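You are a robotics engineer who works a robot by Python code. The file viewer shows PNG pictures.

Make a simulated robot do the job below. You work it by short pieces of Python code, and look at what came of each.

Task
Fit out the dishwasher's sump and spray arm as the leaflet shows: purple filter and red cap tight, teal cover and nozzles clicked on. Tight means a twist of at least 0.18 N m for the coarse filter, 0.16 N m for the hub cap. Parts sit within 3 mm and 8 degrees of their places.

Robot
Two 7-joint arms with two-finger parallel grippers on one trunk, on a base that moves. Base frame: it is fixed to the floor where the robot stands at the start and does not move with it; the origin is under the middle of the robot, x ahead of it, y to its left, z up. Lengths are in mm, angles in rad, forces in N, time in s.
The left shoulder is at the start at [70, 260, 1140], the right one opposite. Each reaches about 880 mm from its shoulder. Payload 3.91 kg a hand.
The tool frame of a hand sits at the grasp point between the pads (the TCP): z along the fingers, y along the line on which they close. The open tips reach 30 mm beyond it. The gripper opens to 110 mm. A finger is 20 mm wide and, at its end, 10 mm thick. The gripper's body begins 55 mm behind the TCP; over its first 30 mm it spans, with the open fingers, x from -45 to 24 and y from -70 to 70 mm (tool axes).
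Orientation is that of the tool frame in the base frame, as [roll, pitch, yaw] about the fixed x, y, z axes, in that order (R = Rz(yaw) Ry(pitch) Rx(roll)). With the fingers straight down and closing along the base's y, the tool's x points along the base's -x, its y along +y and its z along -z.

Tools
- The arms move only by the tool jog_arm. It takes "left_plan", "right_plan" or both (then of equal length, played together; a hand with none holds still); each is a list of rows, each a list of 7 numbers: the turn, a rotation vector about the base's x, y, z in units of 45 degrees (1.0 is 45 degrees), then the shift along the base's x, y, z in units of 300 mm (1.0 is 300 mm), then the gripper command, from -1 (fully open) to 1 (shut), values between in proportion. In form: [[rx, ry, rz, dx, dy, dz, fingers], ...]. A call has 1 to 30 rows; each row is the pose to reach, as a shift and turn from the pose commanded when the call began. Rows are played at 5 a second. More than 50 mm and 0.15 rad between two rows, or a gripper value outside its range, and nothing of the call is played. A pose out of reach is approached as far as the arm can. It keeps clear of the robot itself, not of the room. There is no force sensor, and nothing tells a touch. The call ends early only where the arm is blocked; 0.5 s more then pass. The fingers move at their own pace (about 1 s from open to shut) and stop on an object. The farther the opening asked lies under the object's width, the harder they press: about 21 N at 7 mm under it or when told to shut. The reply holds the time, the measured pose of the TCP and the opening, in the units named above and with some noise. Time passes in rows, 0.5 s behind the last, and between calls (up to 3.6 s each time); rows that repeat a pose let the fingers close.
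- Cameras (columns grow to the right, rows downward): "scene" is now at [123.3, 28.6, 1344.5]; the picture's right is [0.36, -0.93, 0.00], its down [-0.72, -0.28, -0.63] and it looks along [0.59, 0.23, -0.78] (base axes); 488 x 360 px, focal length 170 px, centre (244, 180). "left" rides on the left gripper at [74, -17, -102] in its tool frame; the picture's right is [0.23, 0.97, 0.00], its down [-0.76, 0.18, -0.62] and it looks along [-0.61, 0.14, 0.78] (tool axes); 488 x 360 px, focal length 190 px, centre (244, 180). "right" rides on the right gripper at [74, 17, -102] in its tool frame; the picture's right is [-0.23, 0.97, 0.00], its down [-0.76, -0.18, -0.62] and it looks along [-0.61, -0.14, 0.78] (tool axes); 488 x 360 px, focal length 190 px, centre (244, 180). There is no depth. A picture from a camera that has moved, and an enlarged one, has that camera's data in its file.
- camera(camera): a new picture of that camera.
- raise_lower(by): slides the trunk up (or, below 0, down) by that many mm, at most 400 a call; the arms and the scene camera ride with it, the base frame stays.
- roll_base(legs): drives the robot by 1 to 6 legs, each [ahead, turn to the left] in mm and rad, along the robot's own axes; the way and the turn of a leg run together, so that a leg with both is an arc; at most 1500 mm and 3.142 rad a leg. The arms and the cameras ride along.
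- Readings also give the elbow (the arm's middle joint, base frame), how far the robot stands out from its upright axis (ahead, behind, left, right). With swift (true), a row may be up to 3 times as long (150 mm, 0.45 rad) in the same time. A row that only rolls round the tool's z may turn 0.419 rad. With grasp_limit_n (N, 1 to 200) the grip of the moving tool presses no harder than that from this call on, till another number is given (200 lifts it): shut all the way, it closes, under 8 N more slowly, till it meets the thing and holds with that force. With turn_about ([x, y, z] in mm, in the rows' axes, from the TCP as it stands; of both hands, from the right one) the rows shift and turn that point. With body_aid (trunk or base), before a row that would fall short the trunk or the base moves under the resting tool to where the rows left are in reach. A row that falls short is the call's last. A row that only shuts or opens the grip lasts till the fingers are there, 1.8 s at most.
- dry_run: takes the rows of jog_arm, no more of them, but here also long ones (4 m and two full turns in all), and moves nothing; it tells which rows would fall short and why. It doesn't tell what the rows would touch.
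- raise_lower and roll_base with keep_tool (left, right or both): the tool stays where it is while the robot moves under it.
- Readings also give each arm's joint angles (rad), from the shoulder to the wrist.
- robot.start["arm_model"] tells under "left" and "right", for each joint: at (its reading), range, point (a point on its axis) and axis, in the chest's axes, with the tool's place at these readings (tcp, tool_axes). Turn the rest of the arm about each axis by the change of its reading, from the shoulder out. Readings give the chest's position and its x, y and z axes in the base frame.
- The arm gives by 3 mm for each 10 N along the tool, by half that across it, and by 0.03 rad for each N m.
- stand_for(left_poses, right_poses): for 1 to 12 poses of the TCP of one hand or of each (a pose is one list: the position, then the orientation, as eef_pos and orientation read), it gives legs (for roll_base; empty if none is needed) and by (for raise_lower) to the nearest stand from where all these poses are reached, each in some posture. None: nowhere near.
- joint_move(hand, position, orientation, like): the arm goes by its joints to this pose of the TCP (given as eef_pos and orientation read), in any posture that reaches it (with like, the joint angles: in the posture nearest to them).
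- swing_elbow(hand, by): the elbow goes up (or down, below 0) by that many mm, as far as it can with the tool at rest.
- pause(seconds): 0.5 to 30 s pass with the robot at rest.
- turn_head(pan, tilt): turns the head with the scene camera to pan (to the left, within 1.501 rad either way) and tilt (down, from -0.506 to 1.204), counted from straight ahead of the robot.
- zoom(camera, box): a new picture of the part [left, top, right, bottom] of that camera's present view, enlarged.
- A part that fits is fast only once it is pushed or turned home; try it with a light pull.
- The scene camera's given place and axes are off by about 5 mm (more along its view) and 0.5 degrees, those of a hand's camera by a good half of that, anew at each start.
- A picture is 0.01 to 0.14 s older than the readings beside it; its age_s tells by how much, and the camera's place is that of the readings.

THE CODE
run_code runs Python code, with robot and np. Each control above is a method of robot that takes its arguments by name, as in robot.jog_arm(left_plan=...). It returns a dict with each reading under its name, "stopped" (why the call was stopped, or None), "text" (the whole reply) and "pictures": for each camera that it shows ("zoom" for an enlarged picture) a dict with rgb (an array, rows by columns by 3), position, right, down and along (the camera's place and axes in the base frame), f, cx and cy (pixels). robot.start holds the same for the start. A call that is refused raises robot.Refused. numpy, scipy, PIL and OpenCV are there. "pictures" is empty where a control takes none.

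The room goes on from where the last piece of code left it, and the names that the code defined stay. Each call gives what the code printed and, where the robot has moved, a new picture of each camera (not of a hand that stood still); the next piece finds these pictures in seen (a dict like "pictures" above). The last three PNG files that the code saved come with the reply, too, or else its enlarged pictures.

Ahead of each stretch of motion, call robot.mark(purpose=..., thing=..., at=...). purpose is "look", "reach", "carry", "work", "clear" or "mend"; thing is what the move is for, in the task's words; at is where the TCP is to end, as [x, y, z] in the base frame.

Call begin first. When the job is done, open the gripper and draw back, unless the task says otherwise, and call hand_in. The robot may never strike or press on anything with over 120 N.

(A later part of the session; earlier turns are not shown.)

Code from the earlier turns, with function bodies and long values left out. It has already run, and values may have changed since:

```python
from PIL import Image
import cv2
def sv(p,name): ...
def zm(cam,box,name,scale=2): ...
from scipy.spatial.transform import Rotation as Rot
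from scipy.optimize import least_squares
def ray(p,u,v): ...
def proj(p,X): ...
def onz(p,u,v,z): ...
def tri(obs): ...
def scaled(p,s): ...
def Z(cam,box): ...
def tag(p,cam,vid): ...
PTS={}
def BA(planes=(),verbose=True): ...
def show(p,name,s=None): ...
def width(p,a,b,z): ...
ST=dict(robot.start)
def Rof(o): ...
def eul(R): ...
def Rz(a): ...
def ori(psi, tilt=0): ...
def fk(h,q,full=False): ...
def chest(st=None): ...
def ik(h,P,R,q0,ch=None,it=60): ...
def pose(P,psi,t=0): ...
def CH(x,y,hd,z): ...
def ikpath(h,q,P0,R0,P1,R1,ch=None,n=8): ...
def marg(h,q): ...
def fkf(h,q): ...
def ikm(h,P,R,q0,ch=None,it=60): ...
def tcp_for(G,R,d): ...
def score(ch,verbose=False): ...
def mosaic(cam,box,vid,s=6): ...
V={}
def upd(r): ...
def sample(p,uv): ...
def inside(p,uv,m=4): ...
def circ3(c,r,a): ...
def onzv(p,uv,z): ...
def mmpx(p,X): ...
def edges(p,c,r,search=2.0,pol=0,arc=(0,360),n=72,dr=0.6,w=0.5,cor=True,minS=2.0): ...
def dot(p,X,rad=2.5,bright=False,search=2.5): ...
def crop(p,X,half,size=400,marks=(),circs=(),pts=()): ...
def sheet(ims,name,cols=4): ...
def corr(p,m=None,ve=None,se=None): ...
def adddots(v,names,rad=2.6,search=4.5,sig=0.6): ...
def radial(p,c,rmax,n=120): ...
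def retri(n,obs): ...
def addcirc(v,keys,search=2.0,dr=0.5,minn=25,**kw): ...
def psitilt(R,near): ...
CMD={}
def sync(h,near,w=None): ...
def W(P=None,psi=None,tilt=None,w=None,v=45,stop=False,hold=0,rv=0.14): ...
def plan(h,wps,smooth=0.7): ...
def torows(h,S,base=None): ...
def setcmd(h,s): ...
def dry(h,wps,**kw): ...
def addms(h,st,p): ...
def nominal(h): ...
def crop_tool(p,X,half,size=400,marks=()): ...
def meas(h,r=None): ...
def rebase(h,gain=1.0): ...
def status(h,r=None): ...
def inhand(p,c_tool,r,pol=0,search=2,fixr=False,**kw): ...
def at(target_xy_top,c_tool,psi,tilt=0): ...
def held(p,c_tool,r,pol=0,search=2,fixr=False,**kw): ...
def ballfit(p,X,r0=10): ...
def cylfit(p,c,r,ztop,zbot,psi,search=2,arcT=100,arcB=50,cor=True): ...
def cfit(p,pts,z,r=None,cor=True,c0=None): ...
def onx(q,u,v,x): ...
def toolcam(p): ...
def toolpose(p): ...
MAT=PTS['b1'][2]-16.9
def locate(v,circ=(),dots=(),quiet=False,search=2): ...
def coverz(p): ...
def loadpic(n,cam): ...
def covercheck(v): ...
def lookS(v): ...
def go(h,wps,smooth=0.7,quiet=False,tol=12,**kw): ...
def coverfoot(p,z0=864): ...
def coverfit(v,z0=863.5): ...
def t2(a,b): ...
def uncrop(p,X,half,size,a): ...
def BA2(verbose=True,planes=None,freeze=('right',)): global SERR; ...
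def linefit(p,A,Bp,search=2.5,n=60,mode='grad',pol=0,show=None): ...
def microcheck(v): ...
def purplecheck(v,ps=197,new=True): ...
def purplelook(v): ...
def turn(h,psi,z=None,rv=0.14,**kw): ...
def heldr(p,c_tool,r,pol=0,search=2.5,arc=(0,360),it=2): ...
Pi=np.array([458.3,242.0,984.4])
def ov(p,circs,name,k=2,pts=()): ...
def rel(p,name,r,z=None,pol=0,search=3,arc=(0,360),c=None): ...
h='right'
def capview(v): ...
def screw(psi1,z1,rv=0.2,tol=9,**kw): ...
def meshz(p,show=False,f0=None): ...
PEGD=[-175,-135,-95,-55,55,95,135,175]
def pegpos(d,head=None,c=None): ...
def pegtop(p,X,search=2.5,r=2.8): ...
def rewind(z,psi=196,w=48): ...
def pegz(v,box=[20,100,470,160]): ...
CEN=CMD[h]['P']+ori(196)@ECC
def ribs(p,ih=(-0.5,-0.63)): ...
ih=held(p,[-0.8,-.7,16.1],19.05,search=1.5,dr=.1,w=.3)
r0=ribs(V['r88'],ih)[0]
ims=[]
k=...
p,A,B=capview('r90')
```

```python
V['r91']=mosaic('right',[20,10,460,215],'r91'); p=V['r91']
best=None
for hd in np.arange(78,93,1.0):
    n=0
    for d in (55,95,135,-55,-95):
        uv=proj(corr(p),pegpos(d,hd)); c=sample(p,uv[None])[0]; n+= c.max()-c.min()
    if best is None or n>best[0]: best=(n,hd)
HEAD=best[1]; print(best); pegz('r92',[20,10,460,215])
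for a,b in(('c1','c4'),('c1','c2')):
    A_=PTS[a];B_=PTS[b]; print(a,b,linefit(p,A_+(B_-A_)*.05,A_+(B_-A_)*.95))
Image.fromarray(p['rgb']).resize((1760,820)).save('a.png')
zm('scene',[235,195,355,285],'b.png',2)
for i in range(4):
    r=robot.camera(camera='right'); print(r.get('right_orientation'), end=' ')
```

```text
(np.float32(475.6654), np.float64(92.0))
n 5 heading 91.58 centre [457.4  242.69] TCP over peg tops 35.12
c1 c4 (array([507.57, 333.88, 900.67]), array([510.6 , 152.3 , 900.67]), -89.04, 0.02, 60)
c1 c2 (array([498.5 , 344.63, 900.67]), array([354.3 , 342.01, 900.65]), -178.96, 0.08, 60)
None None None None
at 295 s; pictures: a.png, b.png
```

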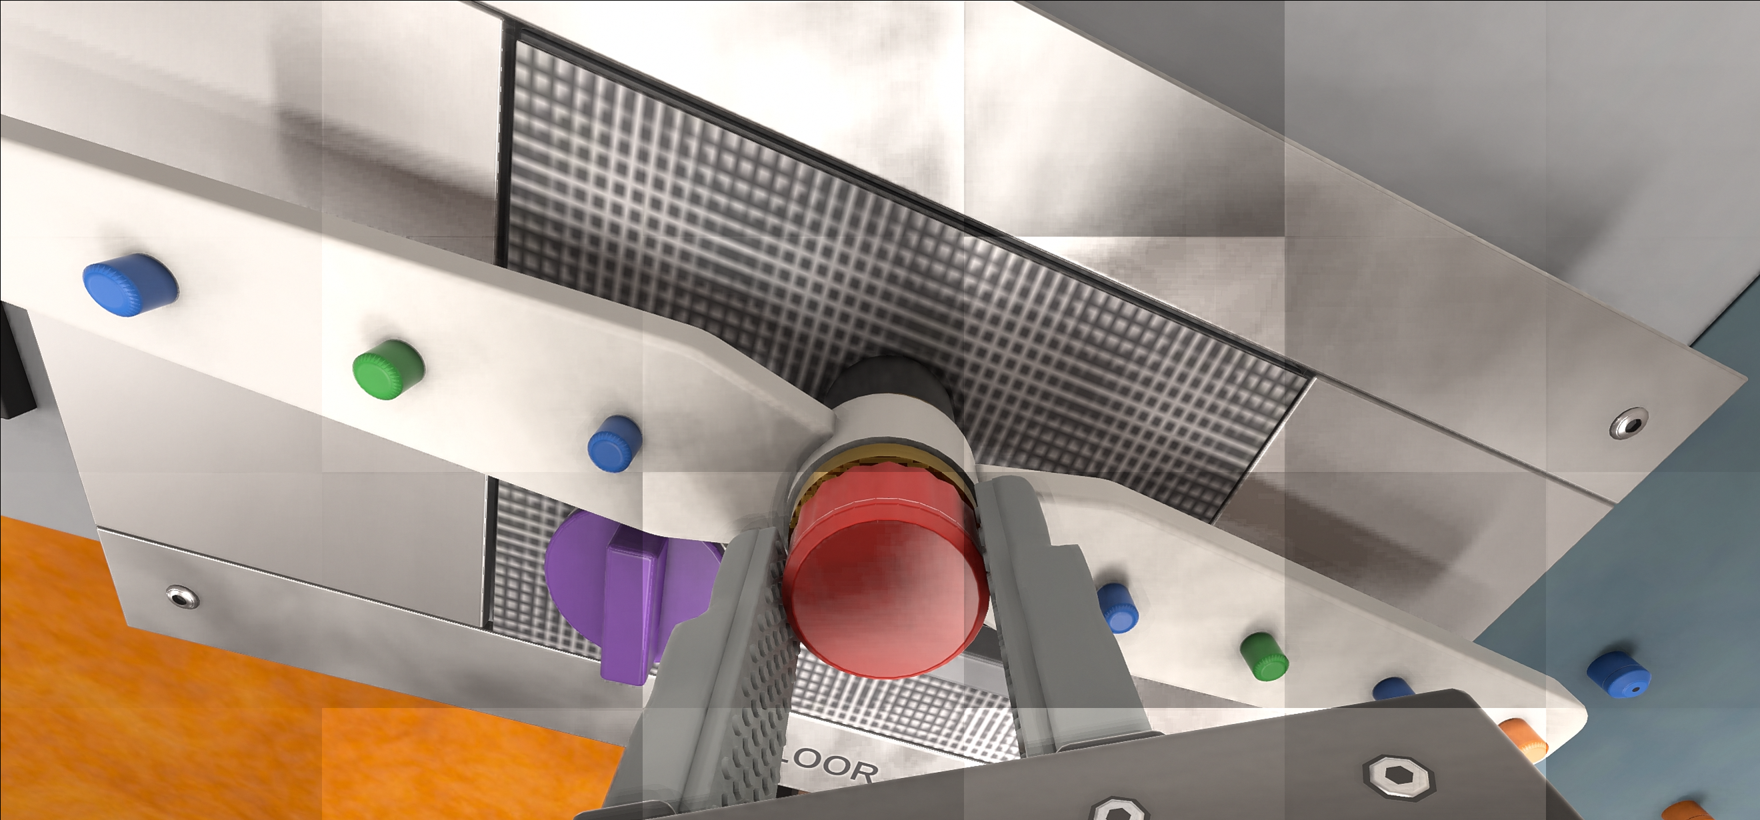

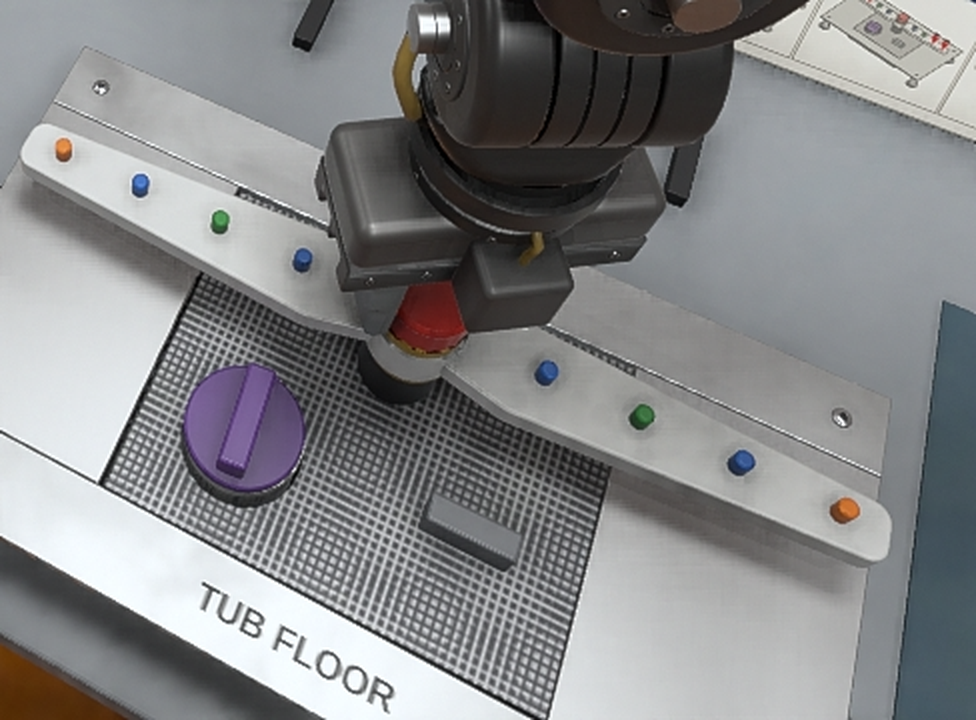

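```python
HEAD=91.3
p=V['r64']
for d in (-95,-55,55,95):
    x=pegtop(p,pegpos(d,91.15))[0]
    for zb in (958.5,960.5):
        e=edges(p,[x[0],x[1],zb],3.9,search=1.0,dr=.3,w=.3,arc=(195+(20 if d>0 else -20)-60,195+(20 if d>0 else -20)+60),n=30)
        print(d,zb,x,cfit(p,e,zb,c0=x))
P0=CMD[h]['P'].copy(); N=PTS['b2']; G=np.array([N[0],N[1]+1.0,873.6])
wps=[W([P0[0],P0[1],1018],v=18),W([P0[0]+3,P0[1]-2,1042],v=30,psi=30),W([520,70,1035],psi=10,w=34),W([G[0],G[1]+10,950],psi=0,w=32),W(G+[0,0,30],v=30),W(G,v=12)]
assert dry(h,wps)
for d in PEGD:
    print(d,end=' '); dry(h,[W(np.r_[pegpos(d)[:2],1030],psi=0),W(np.r_[pegpos(d)[:2],985])])
```

```text
-95 958.5 [459.57 147.51   2.96] (array([459.7 , 147.48,   4.1 ]), 0.024, 30)
-95 960.5 [459.57 147.51   2.96] (array([458.94, 148.5 ,   4.16]), 0.033, 28)
-55 958.5 [458.9  187.41   2.95] (array([458.65, 187.32,   3.92]), 0.011, 30)
-55 960.5 [458.9  187.41   2.95] (array([457.87, 187.94,   3.95]), 0.026, 30)
55 958.5 [456.64 297.1    2.97] (array([456.4 , 296.99,   3.95]), 0.016, 30)
55 960.5 [456.64 297.1    2.97] (array([455.57, 296.4 ,   3.92]), 0.022, 30)
95 958.5 [455.7  336.97   2.97] (array([455.52, 336.88,   3.93]), 0.012, 30)
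95 960.5 [455.7  336.97   2.97] (array([454.71, 335.87,   3.88]), 0.014, 30)
17 rows: every row is in reach
-175 7 rows: every row is in reach
-135 7 rows: every row is in reach
-95 7 rows: every row is in reach
-55 7 rows: every row is in reach
55 7 rows: every row is in reach
95 7 rows: every row is in reach
135 7 rows: every row is in reach
175 7 rows: every row is in reach
at 295 s; pictures: scene
```

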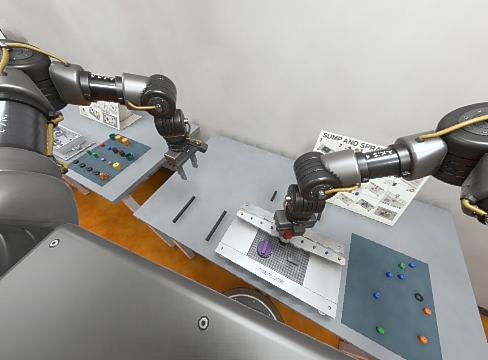

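```python
screw(25,1001.2,rv=0.06)
p,A,B=capview('r93'); ih=held(p,[-2.2,-.77,16.1],19.1,search=1.5,dr=.1,w=.3); print(ribs(V['r90'],(-1.93,-.77)),ribs(p,ih)); print(ST['right_orientation'],np.radians(25))
sheet([V['r90']['rgb'],p['rgb']],'a.png',2)
```

```text
right t=296.4 cmd [ 459.44  242.65 1001.2 ] 25.0 0.0 | cam-cmd [0.67 0.92 1.57] mrad [ 3. -3.  7.] | eef-cmd [0.36 0.05 1.7 ] w 36.9 q [ 1.67  0.   -1.99  1.98 -1.14 -0.07  0.05] chest z 1342.3
held [-2.42 -0.45 16.09] r 19.29 err 0.07 57 world [457.79 242.99 986.67]
washer (array([457.97, 243.46,  19.5 ]), 0.025, 40) foot (array([457.54, 243.13,  18.  ]), 0.034, 29)
held [-3.17 -0.81 16.1 ] r 19.18 err 0.03 65 world [456.95 242.99 986.66]
(4.4, 0.06) (-7.9, 0.06)
[-3.139, -0.004, 0.444] 0.4363323129985824
at 296 s; pictures: scene, right, a.png
```

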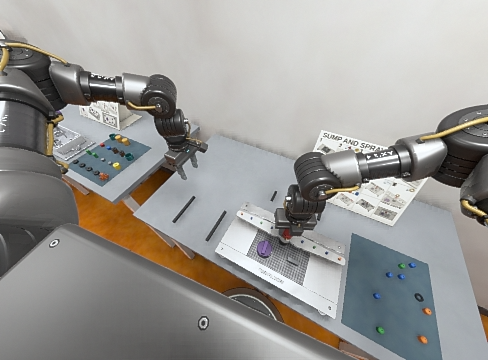

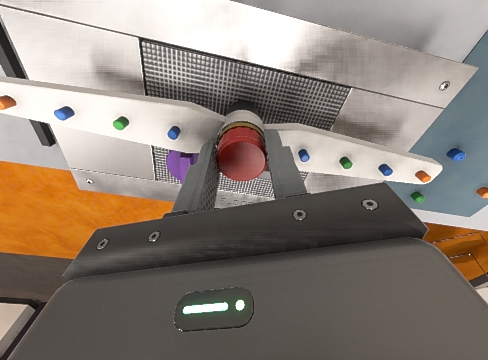

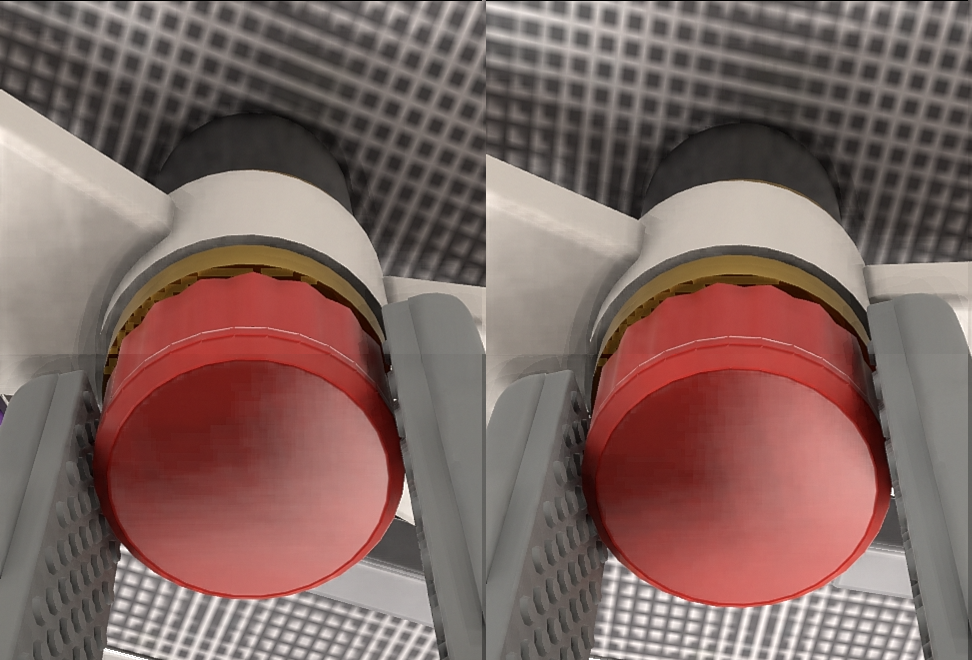

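```python
P0=CMD[h]['P'].copy(); N=PTS['b2']; G=np.array([N[0],N[1]+1.0,873.6])
robot.mark(purpose='clear',thing='red cap',at=[P0[0],P0[1],1040])
go(h,[W(w=52,hold=1),W([P0[0],P0[1],1020],v=15)],quiet=True)
wps=[W([P0[0]+3,P0[1]-2,1042],v=30),W([520,70,1035],psi=10,w=34),W([G[0],G[1]+8,950],psi=0,w=32),W(G+[0,0,30],v=30),W(G,v=12)]
assert dry(h,wps)
robot.mark(purpose='reach',thing='blue nozzle',at=list(G))
go(h,wps)
V['n1']=mosaic('right',[200,110,281,169],'n1'); p=V['n1']; P,R=toolpose(p)
uv=dot(p,N,rad=2.2,search=3.5); X=onz(corr(p),uv[0],uv[1],N[2]); print(X,R.T@(X-P))
ov(p,[(X,4),([X[0],X[1],MAT],8)],'a.png',k=2)
zm('scene',[235,195,355,285],'b.png',2)
```

```text
16 rows: every row is in reach
right t=301.7 cmd [ 544.22 -138.09  873.6 ] 0.0 0.0 | cam-cmd [ 1.24 -1.58  1.64] mrad [ 2.  4. -3.] | eef-cmd [ 1.88 -2.81  2.2 ] w 32.4 q [ 1.43  0.95 -2.15  1.75 -0.89 -0.2  -0.68] chest z 1342.0
[ 544.16 -139.12  857.3 ] [-1.22 -0.51 17.95]
at 302 s; pictures: scene, right, a.png, b.png
```

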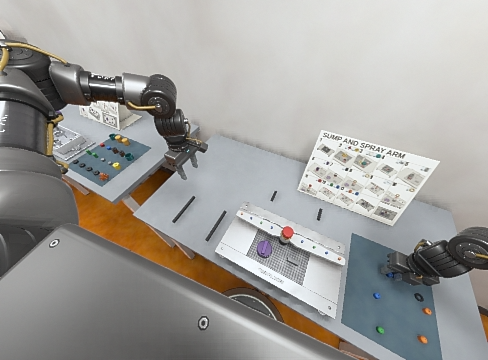

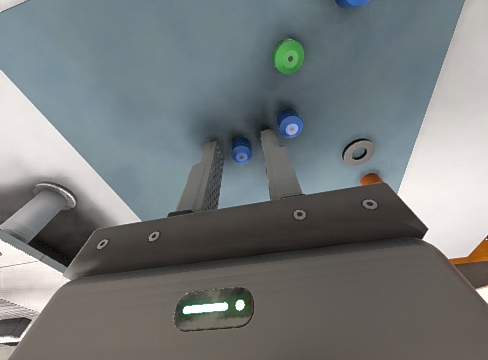

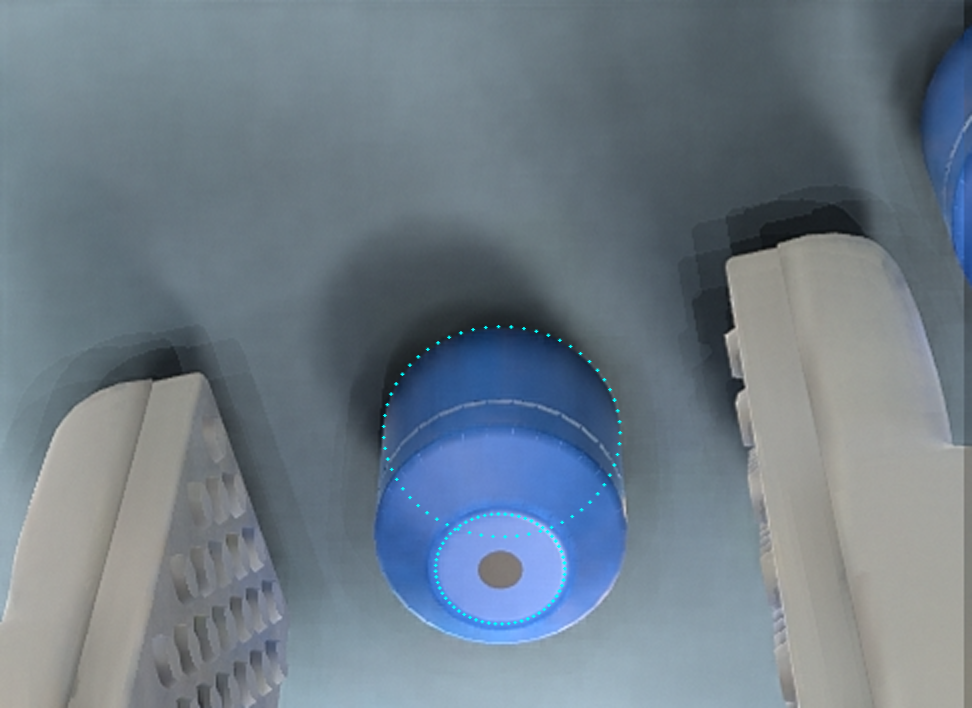

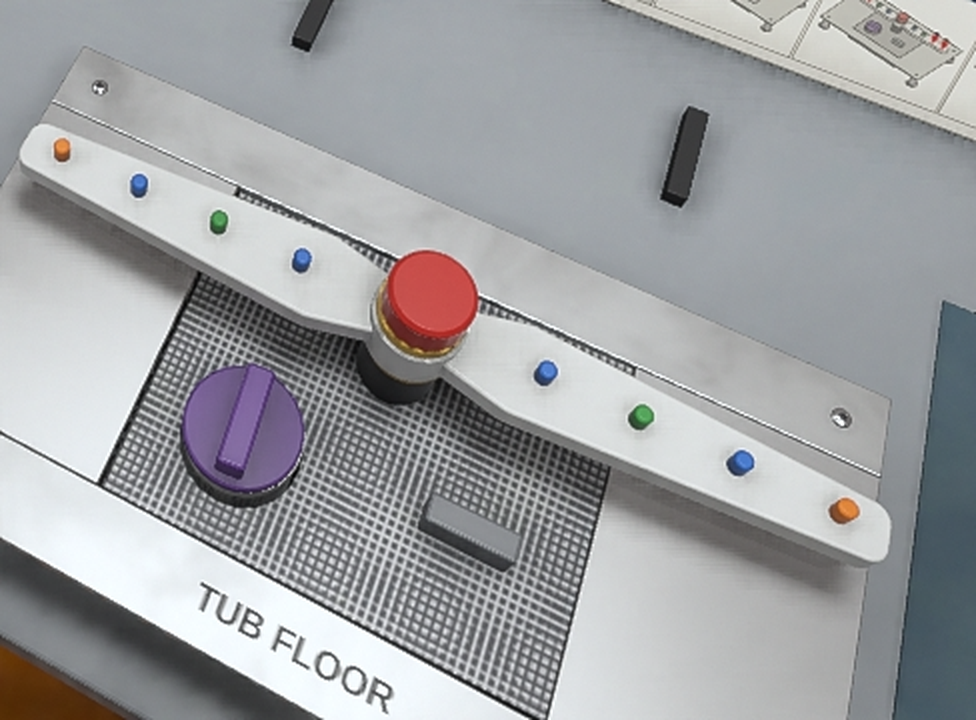

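```python
NH=16.9
def nozzle(p,guess,show=None,quiet=False):
    """nozzle in tool axes at the depth guess[2] of its top: from its dot, and from its foot"""
    P,R=toolpose(p); q=corr(p); c=P+R@np.array(guess,float); ps=np.degrees(np.arctan2(R[1,0],R[0,0]))
    uv=dot(p,c,rad=2.2,search=3.5); X=onz(q,uv[0],uv[1],c[2]); top=R.T@(X-P)
    f=X+R[:,2]*NH; F=edges(p,f,8,search=1.0,dr=.1,w=.3,arc=(ps+12-70,ps+12+70),n=40); xf,e,n=cfit(p,F,f[2],r=8,c0=f); foot=R.T@(np.r_[xf[:2],f[2]]-P)
    if not quiet: print('nozzle top',top,'foot',foot,'err',e,n)
    return top,foot,F
zs=[ST['right_eef_pos'][2],toolpose(V['n1'])[0][2]]
go(h,[W(w=0,hold=1)])
V['n2']=mosaic('right',[200,110,281,169],'n2'); p=V['n2']; zs+=[ST['right_eef_pos'][2],toolpose(p)[0][2]]; print(zs)
top,foot,F=nozzle(p,[-1.2,-.6,np.mean(zs)-857.3])
ov(p,[],'a.png',k=2,pts=F)
```

```text
right t=302.7 cmd [ 544.22 -138.09  873.6 ] 0.0 0.0 | cam-cmd [ 1.34 -1.59  1.54] mrad [ 2.  4. -3.] | eef-cmd [ 1.98 -2.81  2.1 ] w 14.8 q [ 1.43  0.95 -2.15  1.75 -0.89 -0.2  -0.68] chest z 1342.0
[875.8, np.float64(875.2413977753583), 875.7, np.float64(875.1436931052615)]
nozzle top [-1.87 -0.73 18.17] foot [-1.83 -0.74 35.07] err 0.029 39
at 303 s; pictures: scene, right, a.png
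```

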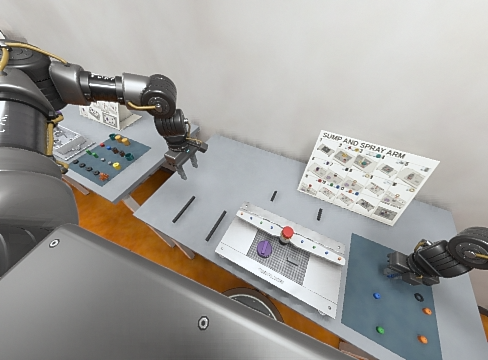

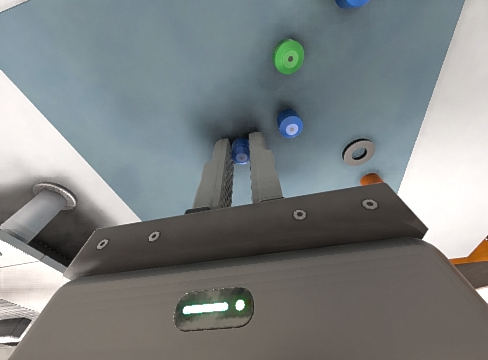

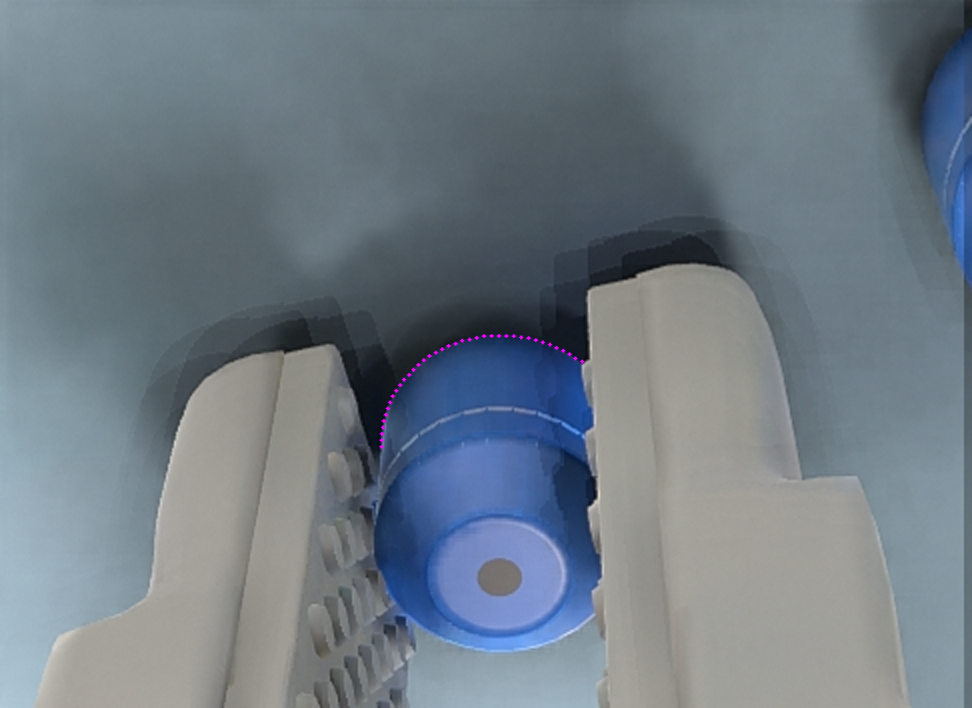

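```python
PEGZ=968.0; BZ=PEGZ-10
def carry(d,ih,name,psi=0,gap=7,bias=(-0.3,0.8,-0.8)):
    P0=CMD[h]['P'].copy(); pg=pegpos(d)
    T=at([pg[0],pg[1],PEGZ+gap+NH],ih,psi)+np.array(bias)
    wps=[W(P0+[0,0,25],v=16),W([max(P0[0],470)*.6+.4*500,min(P0[1]+40,-70),965],v=40,psi=psi)]
    if d>-150: wps+=[W([505,20,1035]),W([T[0]+8,T[1]-30,1045 if d>0 else 1036])]
    else: wps+=[W([485,10,1030])]
    if d>60: wps.insert(3,W([485,220,1050]))
    wps+=[W(T+[0,0,14],v=30),W(T,v=10)]
    assert dry(h,wps)
    robot.mark(purpose='carry',thing=name,at=[T[0],T[1],T[2]-gap-10])
    go(h,wps)
def pegfoot(p,X,ps,search=2):
    q=corr(p); c=np.array([X[0],X[1],BZ]); a=np.degrees(np.arctan2(q['position'][1]-c[1],q['position'][0]-c[0]))
    e=edges(p,c,3.95,search=search,dr=.05,w=.3,arc=(a-75,a+75),n=30); x,err,n=cfit(p,e,BZ,r=3.95,c0=c); return x,err,e
def aim(v,d,ih,others):
    V[v]=mosaic('right',[120,95,400,169],v); p=V[v]; P,R=toolpose(p); q=corr(p)
    top,foot,F=nozzle(p,ih); nf=P+R@foot
    x,err,e=pegfoot(p,pegpos(d),CMD[h]['psi']); D=[d];X=[x[:2]];E=[F,e]; print('peg foot',x,err,len(e))
    for o in others:
        uv=proj(q,pegpos(o))
        if not inside(p,uv,50): continue
        xo,er,eo=pegfoot(p,pegpos(o),0); print(' other',o,xo,er,len(eo)); E.append(eo)
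        if er<.08 and len(eo)>20: D.append(o);X.append(xo[:2])
    s=1;hd=None
    if len(D)>1:
        k=np.polyfit(D,np.array(X),1); s=np.linalg.norm(k[0]); hd=np.degrees(np.arctan2(k[0][1],k[0][0]))
        s=1+(s-1)*(0.75 if len(D)>2 else 0.5)
    pk=q['position']+(np.r_[x[:2],BZ]-q['position'])/s
    print('heading',hd,'peg foot',pk,'nozzle foot',nf,'to go',pk-nf)
    ov(p,[],'a.png',k=1,pts=np.vstack(E)); return pk-nf,top
IH=top.copy()
carry(-55,IH,'blue nozzle')
dv,top=aim('n3',-55,IH,[-95,-135,55])
```

```text
14 rows: every row is in reach
right t=305.9 cmd [ 461.12  187.08 1009.27] 0.0 0.0 | cam-cmd [-0.06  1.52  0.89] mrad [ 2.  1. -5.] | eef-cmd [0.48 1.12 0.73] w 14.8 q [ 1.65  0.16 -1.94  2.12 -1.22 -0.12  0.48] chest z 1341.3
nozzle top [-1.75 -0.57 18.17] foot [-1.87 -0.7  35.07] err 0.018 39
peg foot [458.11 188.56   3.95] 0.017 26
 other -95 [459.01 148.23   3.95] 0.026 30
 other -135 [459.99 108.3    3.95] 0.038 29
heading 91.33921098180521 peg foot [458.31 188.51 958.41] nozzle foot [459.17 189.37 975.09] to go [ -0.86  -0.86 -16.68]
at 306 s; pictures: scene, right, a.png
```

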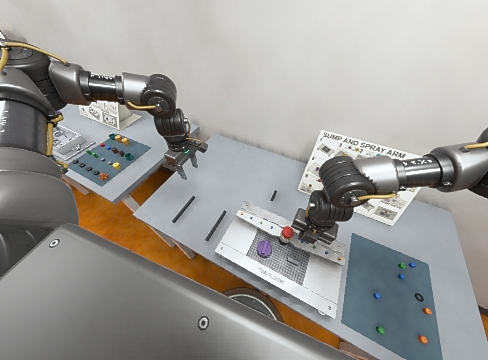

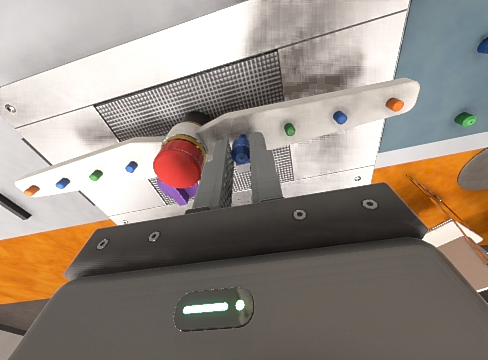

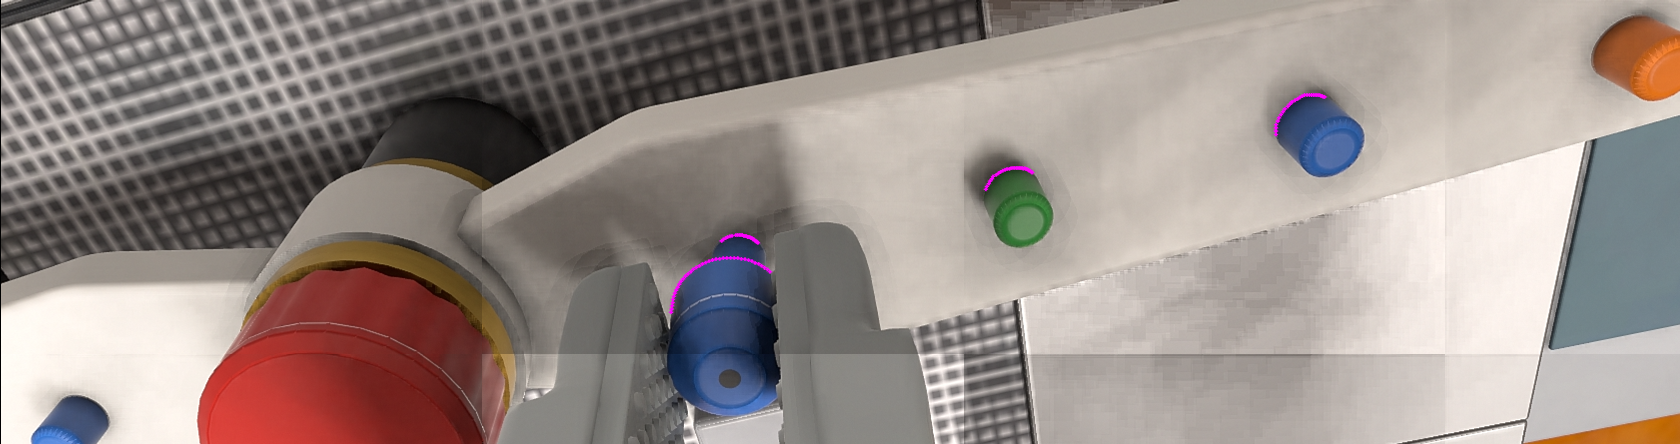

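```python
def where(v,d,ih,others,box=[120,95,400,169],save='a.png'):
    """nozzle foot relative to its peg's foot, from the neighbouring pegs"""
    V[v]=mosaic('right',box,v); p=V[v]; P,R=toolpose(p); q=corr(p)
    top,foot,F=nozzle(p,ih); nf=P+R@foot; D=[];X=[];E=[F]
    for o in others:
        uv=proj(q,pegpos(o))
        if not inside(p,uv,30): continue
        xo,er,eo=pegfoot(p,pegpos(o),0,search=2.5); E.append(eo)
        if er<.08 and len(eo)>18: D.append(o);X.append(xo[:2])
    k=np.polyfit(D,np.array(X),1); s=np.linalg.norm(k[0]); x=k[0]*d+k[1]
    pk=q['position']+(np.r_[x,BZ]-q['position'])/s
    print('n',D,'heading',round(np.degrees(np.arctan2(k[0][1],k[0][0])),2),'nozzle foot - peg foot',nf-pk,'blade z',round(pk[2],2))
    if save: ov(p,[],save,k=1,pts=np.vstack(E))
    return nf-pk,top
P0=CMD[h]['P'].copy(); xy=P0[:2]+dv[:2]
go(h,[W([xy[0],xy[1],P0[2]-3],v=3),W([xy[0],xy[1],P0[2]-11],v=4)],tol=7)
o,top=where('n4',-55,IH,[-95,-135,55],box=[120,95,420,185])
```

```text
right t=307.1 cmd [460.26 186.23 998.27] 0.0 0.0 | cam-cmd [ 0.28 -0.34  1.88] mrad [ 2.  1. -3.] | eef-cmd [-0.36 -1.23  1.93] w 14.8 q [ 1.63  0.16 -1.96  2.11 -1.21 -0.14  0.47] chest z 1341.4
nozzle top [-1.66 -0.5  18.17] foot [-1.85 -0.74 35.07] err 0.024 39
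n [-95, -135] heading 91.34 nozzle foot - peg foot [ 1.39  0.29 10.37] blade z 954.72
at 307 s; pictures: scene, right, a.png
```

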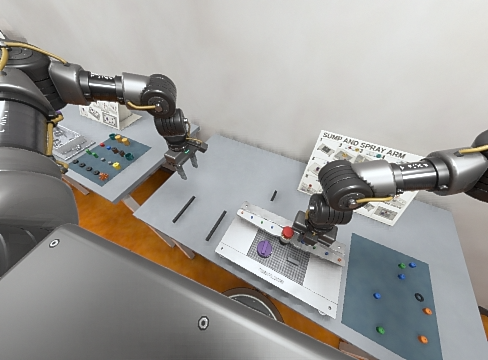

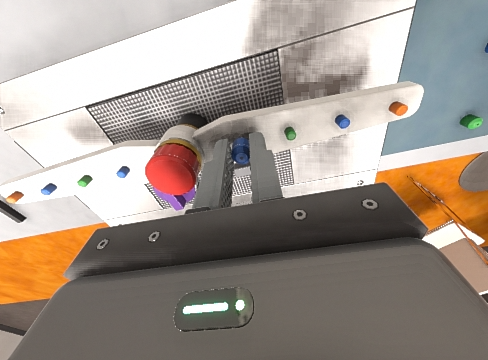

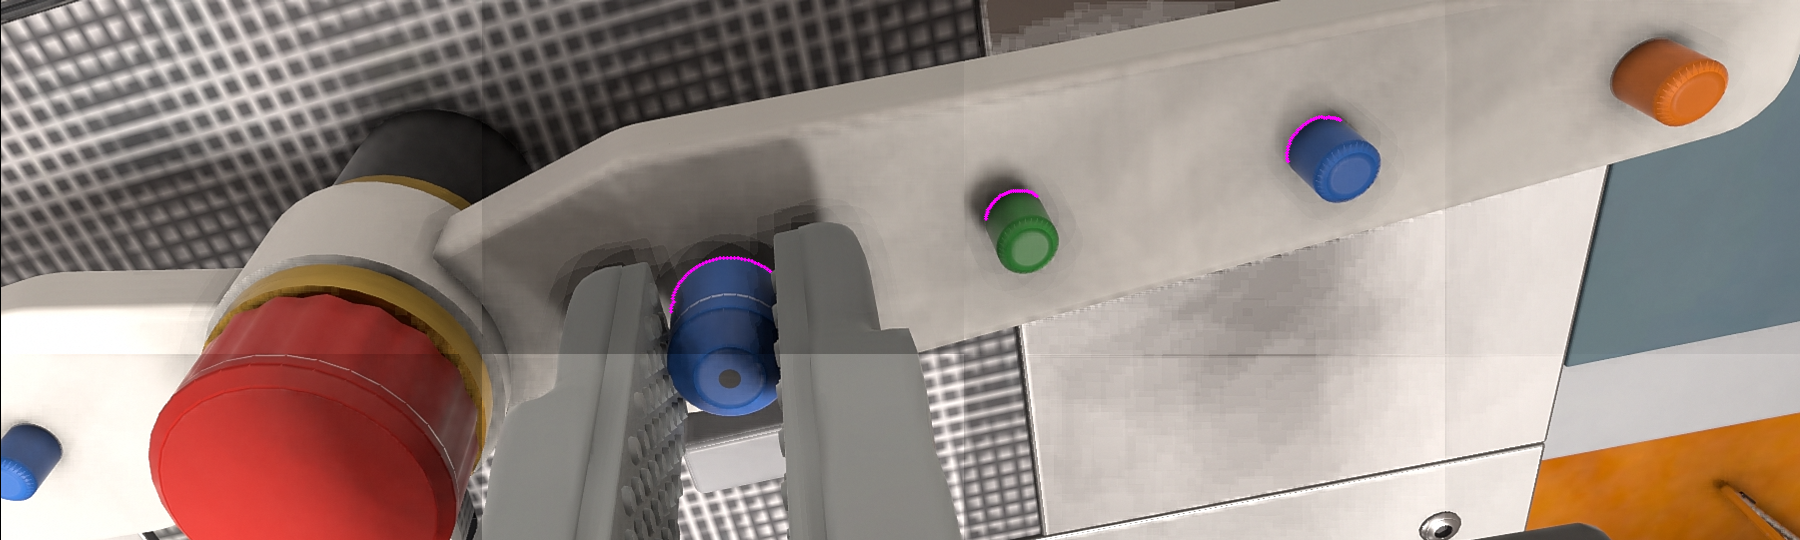

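```python
TH=np.linspace(0,2*np.pi,48,endpoint=False); NN=np.stack([np.cos(TH),np.sin(TH)],1)
def pegsil(p,X):
    q=corr(p); c=np.array([X[0],X[1],PEGZ-5.]); uv=proj(q,c); s=mmpx(q,c); Rr=int(14/s)+10
    if not inside(p,uv,6/s): return None
    u0,v0=int(uv[0]),int(uv[1]); x0=max(u0-Rr,0);y0=max(v0-Rr,0); I=p['rgb'][y0:v0+Rr,x0:u0+Rr].astype(np.float32)
    I=cv2.resize(I,None,fx=3,fy=3,interpolation=cv2.INTER_CUBIC); I=cv2.GaussianBlur(I,(0,0),1.5)
    sat=(I.max(2)-I.min(2))/(I.max(2)+8); n,L=cv2.connectedComponents((sat>.33).astype(np.uint8)); 
    cu,cv=(u0-x0)*3,(v0-y0)*3; w=L[max(cv-20,0):cv+20,max(cu-20,0):cu+20].ravel(); w=w[w>0]
    if not len(w): return None
    m=L==np.bincount(w).argmax()
    if m[0].any() or m[-1].any() or m[:,0].any() or m[:,-1].any(): return None
    yy,xx=np.nonzero(m); pt=np.stack([(xx+.5)/3+x0,(yy+.5)/3+y0],1); hd=(pt@NN.T).max(0)
    def f(x):
        M=np.vstack([circ3([x[0],x[1],BZ],4+x[2],TH),circ3([x[0],x[1],PEGZ-1.1],4+x[2],TH),circ3([x[0],x[1],PEGZ],3+x[2],TH)])
        return ((proj(q,M)@NN.T).max(0)-hd)*s
    r=least_squares(f,[X[0],X[1],0.],loss='soft_l1',f_scale=.1); return r.x,float(np.sqrt((r.fun**2).mean()))
PLACED={}
def armfit(p,skip=(),quiet=False):
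    q=corr(p); D=[];X=[]
    for d in PEGD:
        if d in skip: continue
        if d in PLACED:
            c=pegpos(d); c[2]=BZ+NH; uv=dot(p,c,rad=2.2,search=3)
            if uv is not None:
                x=onz(q,uv[0],uv[1],c[2]); D.append(d); X.append(np.r_[x[:2]-PLACED[d],c[2]])
            continue
        o=pegsil(p,pegpos(d))
        if o is not None and o[1]<.2 and abs(o[0][2])<.3: D.append(d);X.append(np.r_[o[0][:2],PEGZ-5])
        if not quiet and o is not None: print('  ',d,o[0],round(o[1],2))
    D=np.array(D,float);X=np.array(X); cp=q['position']
    def f(x):  # centre, heading, dz, roll
        dz=x[3]+x[4]*D/100; Y=cp[:2]+(X[:,:2]-cp[:2])*((X[:,2]+dz-cp[2])/(X[:,2]-cp[2]))[:,None]
        M=x[:2]+D[:,None]*[np.cos(np.radians(x[2])),np.sin(np.radians(x[2]))]
        return np.r_[(Y-M).ravel()/.1,x[3]/1.5,x[4]/.4]
    r=least_squares(f,[Pi[0],Pi[1],HEAD,0,0]); x=r.x
    if not quiet: print('arm',D,x,'cost',round(r.cost,1))
    return lambda d: np.array([x[0]+d*np.cos(np.radians(x[2])),x[1]+d*np.sin(np.radians(x[2])),BZ+x[3]+x[4]*d/100]),x
def where(v,d,ih,box=None,save='a.png',quiet=True):
    if v not in V: V[v]=mosaic('right',box or [5,60,480,215],v)
    p=V[v]; P,R=toolpose(p); top,foot,F=nozzle(p,ih); nf=P+R@foot
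    fn,x=armfit(p,skip=(d,),quiet=quiet); pk=fn(d); print('heading',round(x[2],2),'blade z',round(pk[2],2),'nozzle foot - peg foot',nf-pk)
    if save: sheet([crop(p,nf+[0,0,5],22,500)],save,1)
    return nf-pk,top
where('n3',-55,IH,quiet=False,save=None); where('n5',-55,IH,quiet=False)
```

```text
nozzle top [-1.75 -0.57 18.17] foot [-1.87 -0.71 35.07] err 0.019 39
   -135 [459.92 108.15  -0.22] 0.11
   -95 [459.02 148.32  -0.25] 0.19
arm [-135.  -95.] [457.15 243.38  91.3    0.53  -0.06] cost 0.1
heading 91.3 blade z 958.56 nozzle foot - peg foot [ 0.77  0.98 16.53]
nozzle top [-1.68 -0.52 18.17] foot [-1.84 -0.74 35.07] err 0.021 38
   -175 [461.7   68.91  -0.19] 0.06
   -135 [460.83 107.67  -0.3 ] 0.11
   -95 [460.01 146.92  -0.31] 0.15
   55 [456.78 298.7   -0.3 ] 0.16
   95 [456.   340.28  -0.29] 0.18
   135 [455.14 382.43  -0.19] 0.13
   175 [454.21 425.1    0.08] 0.12
arm [-175. -135.   55.   95.  135.  175.] [458.48 241.87  90.58   0.83   2.07] cost 14.4
heading 90.58 blade z 957.69 nozzle foot - peg foot [-0.35 -0.18  7.39]
at 307 s; pictures: a.png
```

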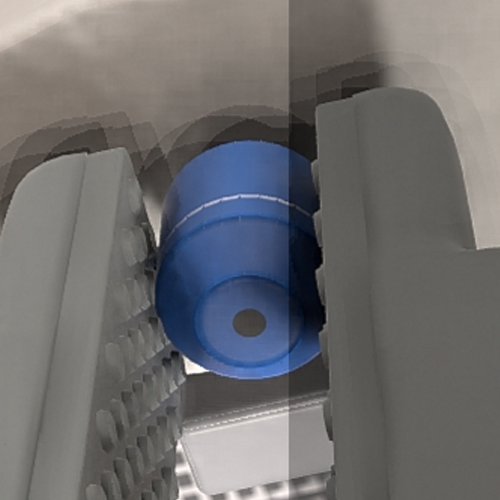

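```python
robot.mark(purpose='work',thing='blue nozzle',at=[xy[0],xy[1],992])
P0=CMD[h]['P'].copy()
go(h,[W(P0+[0.2,0,-5],v=2.5)],tol=9)
o,top=where('n6',-55,IH,quiet=False)
```

```text
right t=308.1 cmd [460.46 186.23 993.27] 0.0 0.0 | cam-cmd [-0.4   1.76  2.32] mrad [ 1.  1. -3.] | eef-cmd [-0.66 -0.73  3.13] w 14.8 q [ 1.62  0.16 -1.96  2.1  -1.21 -0.15  0.46] chest z 1341.5
nozzle top [-1.68 -0.52 18.17] foot [-1.85 -0.76 35.07] err 0.017 38
   -175 [462.39  72.5   -0.27] 0.08
   -135 [461.32 110.43  -0.37] 0.1
   -95 [460.28 149.1   -0.36] 0.16
   55 [456.16 300.69  -0.31] 0.16
   95 [455.13 342.82  -0.31] 0.18
   135 [453.99 385.71  -0.14] 0.13
arm [-175.  135.] [458.43 248.41  91.52   1.41   0.04] cost 0.5
heading 91.52 blade z 959.39 nozzle foot - peg foot [-1.72 -4.66  1.13]
at 308 s; pictures: scene, right, a.png
```

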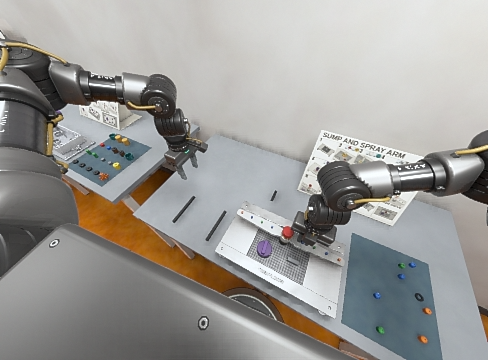

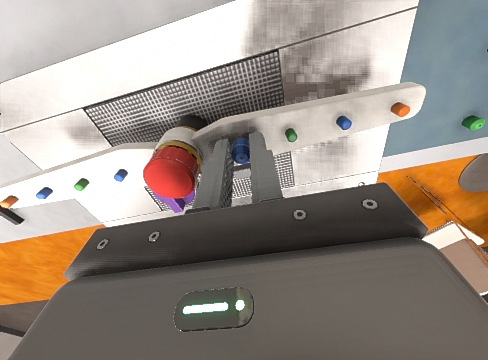

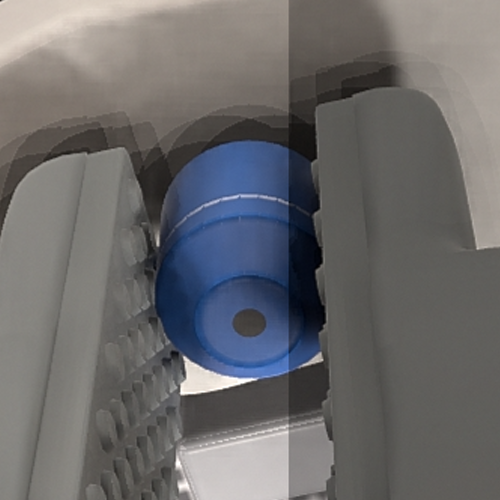

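```python
def armfit(p,skip=(),quiet=False):
    q=corr(p); D=[];X=[]
    for d in PEGD:
        if d in skip: continue
        if d in PLACED:
            c=pegpos(d); c[2]=BZ+NH; uv=dot(p,c,rad=2.2,search=5)
            if uv is not None:
                x=onz(q,uv[0],uv[1],c[2]); D.append(d); X.append(np.r_[x[:2]-PLACED[d],c[2]])
                if not quiet: print('   noz',d,x)
            continue
        o=pegsil(p,pegpos(d))
        if o is not None and o[1]<.25 and abs(o[0][2]+.2)<.4: D.append(d);X.append(np.r_[o[0][:2],PEGZ-5])
        if not quiet and o is not None: print('  ',d,o[0],round(o[1],2))
    D=np.array(D,float);X=np.array(X); cp=q['position']
    def f(x):  # centre, heading, dz, roll
        dz=x[3]+x[4]*D/100; Y=cp[:2]+(X[:,:2]-cp[:2])*((X[:,2]+dz-cp[2])/(X[:,2]-cp[2]))[:,None]
        M=x[:2]+D[:,None]*[np.cos(np.radians(x[2])),np.sin(np.radians(x[2]))]
        return np.r_[(Y-M).ravel()/.1,x[3]/2.5,x[4]/3]
    r=least_squares(f,[Pi[0],Pi[1],HEAD,0,0],loss='soft_l1',f_scale=2); x=r.x
    if not quiet: print('arm',D,x,'cost',round(r.cost,1))
    return lambda d: np.array([x[0]+d*np.cos(np.radians(x[2])),x[1]+d*np.sin(np.radians(x[2])),BZ+x[3]+x[4]*d/100]),x
def where(v,d,ih,box=None,save='a.png',quiet=True):
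    if v not in V: V[v]=mosaic('right',box or [5,60,480,215],v)
    p=V[v]; P,R=toolpose(p); top,foot,F=nozzle(p,ih); nf=P+R@foot
    fn,x=armfit(p,skip=(d,),quiet=quiet); pk=fn(d); print('heading',round(x[2],2),'tilt deg',round(x[4]*.573,2),'centre',x[:2],round(BZ+x[3],2),'blade z',round(pk[2],2),'nozzle foot - peg foot',nf-pk)
    if save: sheet([crop(p,nf+[0,0,5],22,500)],save,1)
    return nf-pk,top
where('n5',-55,IH,save=None); where('n6',-55,IH,save=None)
print(armfit(V['r64'])[1])
zm('scene',[235,195,355,285],'b.png',2)
Image.fromarray(V['n6']['rgb']).resize((1900,620)).save('c.png')
```

```text
nozzle top [-1.68 -0.55 18.17] foot [-1.84 -0.76 35.07] err 0.021 38
heading 90.56 tilt deg 1.22 centre [458.46 241.8 ] 958.81 blade z 957.64 nozzle foot - peg foot [-0.32 -0.1   7.45]
nozzle top [-1.68 -0.52 18.17] foot [-1.85 -0.76 35.07] err 0.017 38
heading 90.59 tilt deg 1.75 centre [457.9  243.75] 958.26 blade z 956.58 nozzle foot - peg foot [-0.3   0.02  3.94]
   -175 [461.36  67.45  -0.11] 0.04
   -135 [460.59 107.28  -0.3 ] 0.08
   -95 [459.77 147.13  -0.39] 0.18
   -55 [458.91 187.1   -0.31] 0.1
   55 [456.65 297.18  -0.29] 0.14
   95 [456.98 338.8   -1.4 ] 0.64
   135 [454.98 377.39  -0.3 ] 0.13
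   175 [454.08 417.4   -0.14] 0.06
arm [-175. -135.  -95.  -55.   55.  135.  175.] [457.74 242.1   91.24   0.07   0.19] cost 1.1
[457.74 242.1   91.24   0.07   0.19]
at 308 s; pictures: b.png, c.png
```

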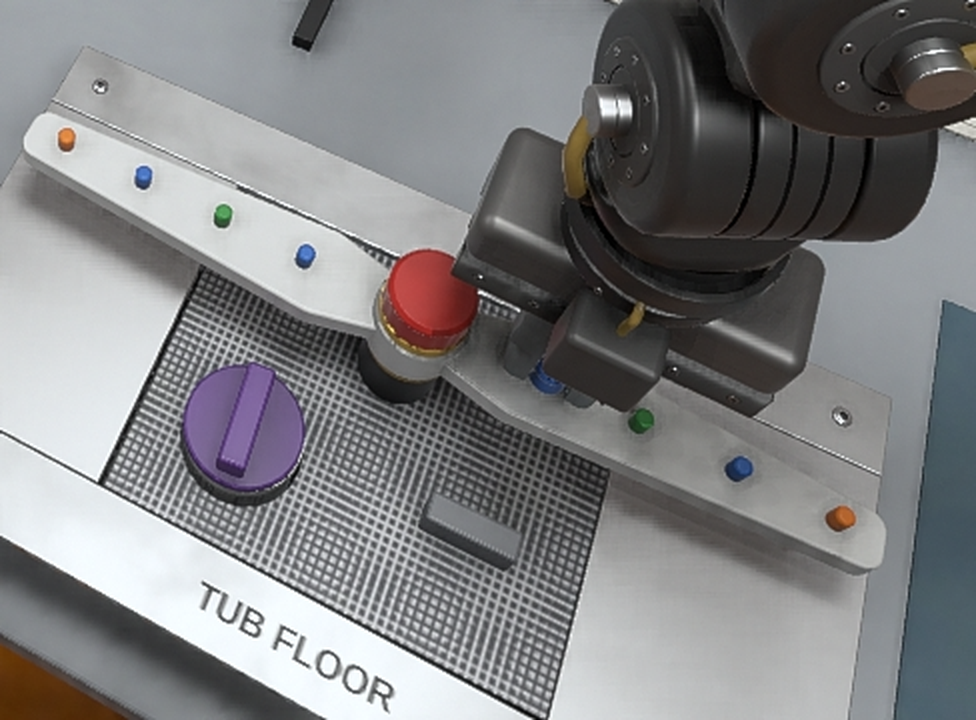

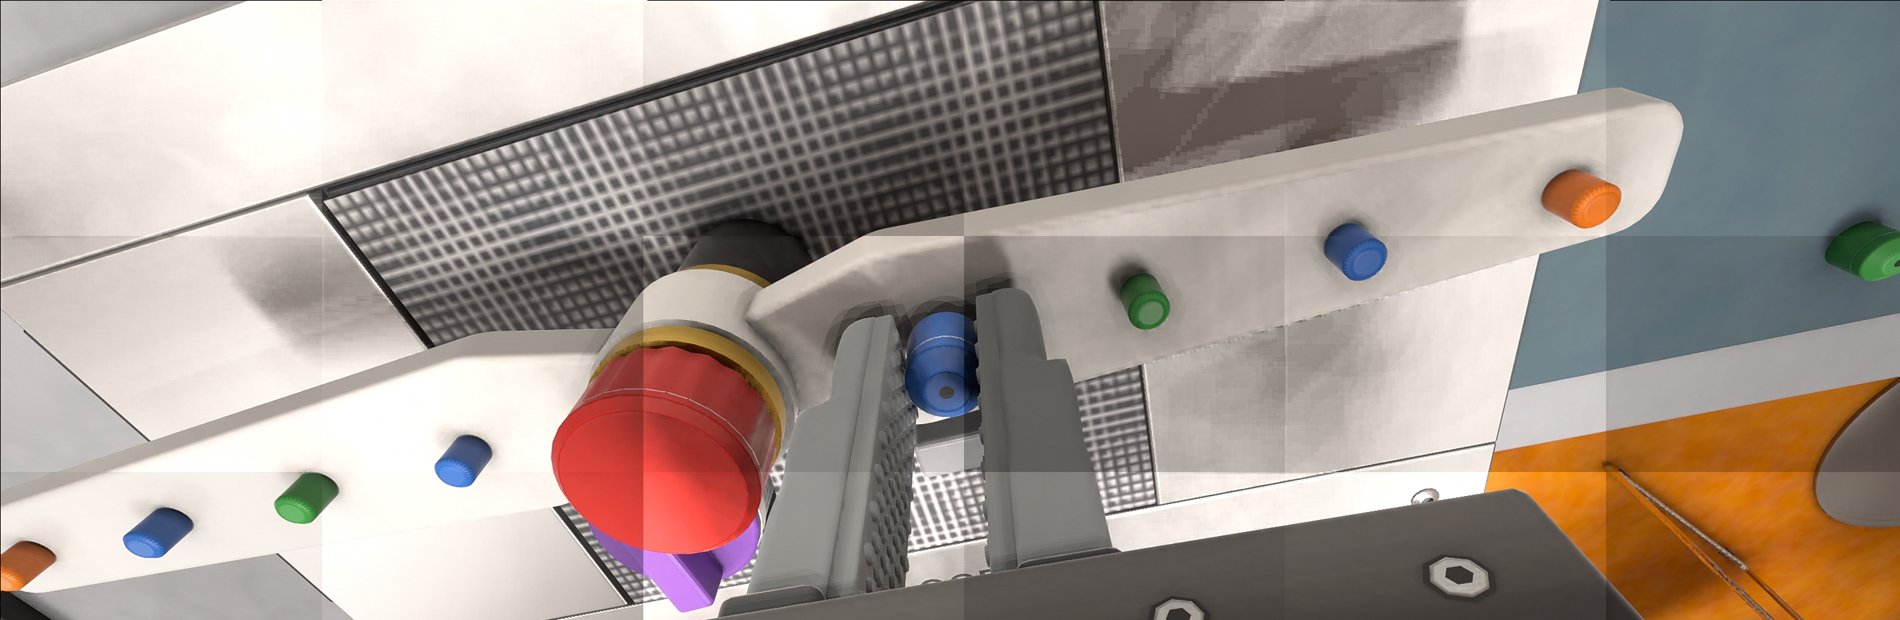

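```python
P0=CMD[h]['P'].copy()
go(h,[W(P0+[0.2,0,-4.5],v=2.5)],tol=10)
o,top=where('n7',-55,IH)
```

```text
right t=309.2 cmd [460.66 186.23 988.77] 0.0 0.0 | cam-cmd [-0.37  0.21  2.94] mrad [ 3.  1. -3.] | eef-cmd [0.94 1.07 2.83] w 14.8 q [ 1.61  0.16 -1.97  2.09 -1.21 -0.16  0.45] chest z 1341.3
nozzle top [-1.72 -0.57 18.17] foot [-1.88 -0.8  35.07] err 0.04 36
heading 91.12 tilt deg 1.88 centre [457.61 242.25] 959.11 blade z 957.3 nozzle foot - peg foot [-0.3   0.09 -0.66]
at 309 s; pictures: scene, right, a.png
```

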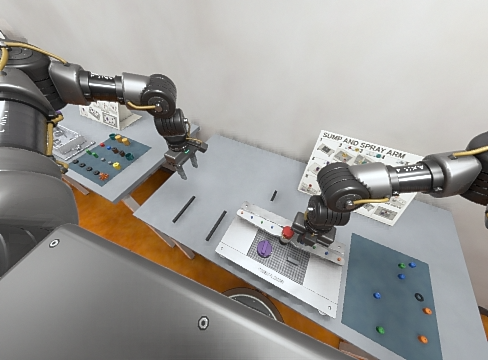

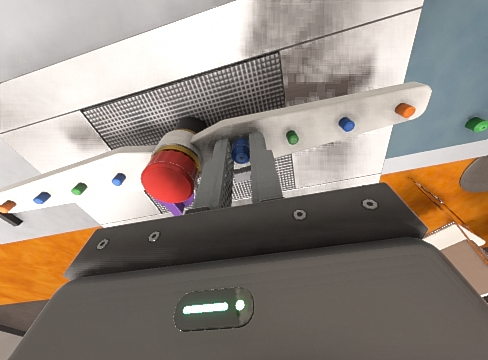

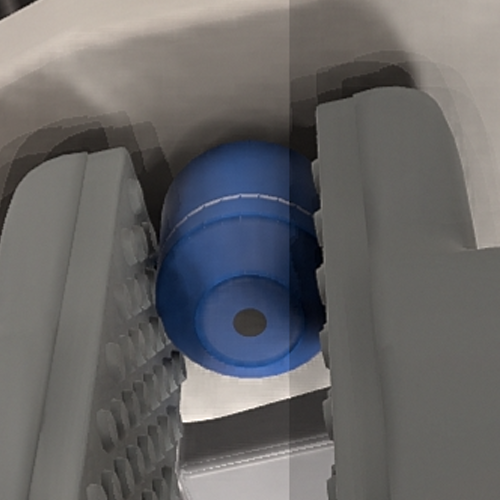

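```python
P0=CMD[h]['P'].copy()
go(h,[W(P0+[0,0,-3.5],v=2)],tol=10)
o,top=where('n8',-55,IH)
```

```text
right t=310.2 cmd [460.66 186.23 985.27] 0.0 0.0 | cam-cmd [-0.32  0.24  6.04] mrad [ 3. -0. -3.] | eef-cmd [0.94 1.07 5.93] w 14.8 q [ 1.61  0.16 -1.97  2.09 -1.21 -0.16  0.45] chest z 1341.4
nozzle top [-1.7  -0.51 18.17] foot [-1.89 -0.76 35.07] err 0.028 37
heading 91.19 tilt deg 2.09 centre [457.6  242.25] 959.11 blade z 957.1 nozzle foot - peg foot [-0.28  0.09 -0.86]
at 310 s; pictures: scene, a.png
```

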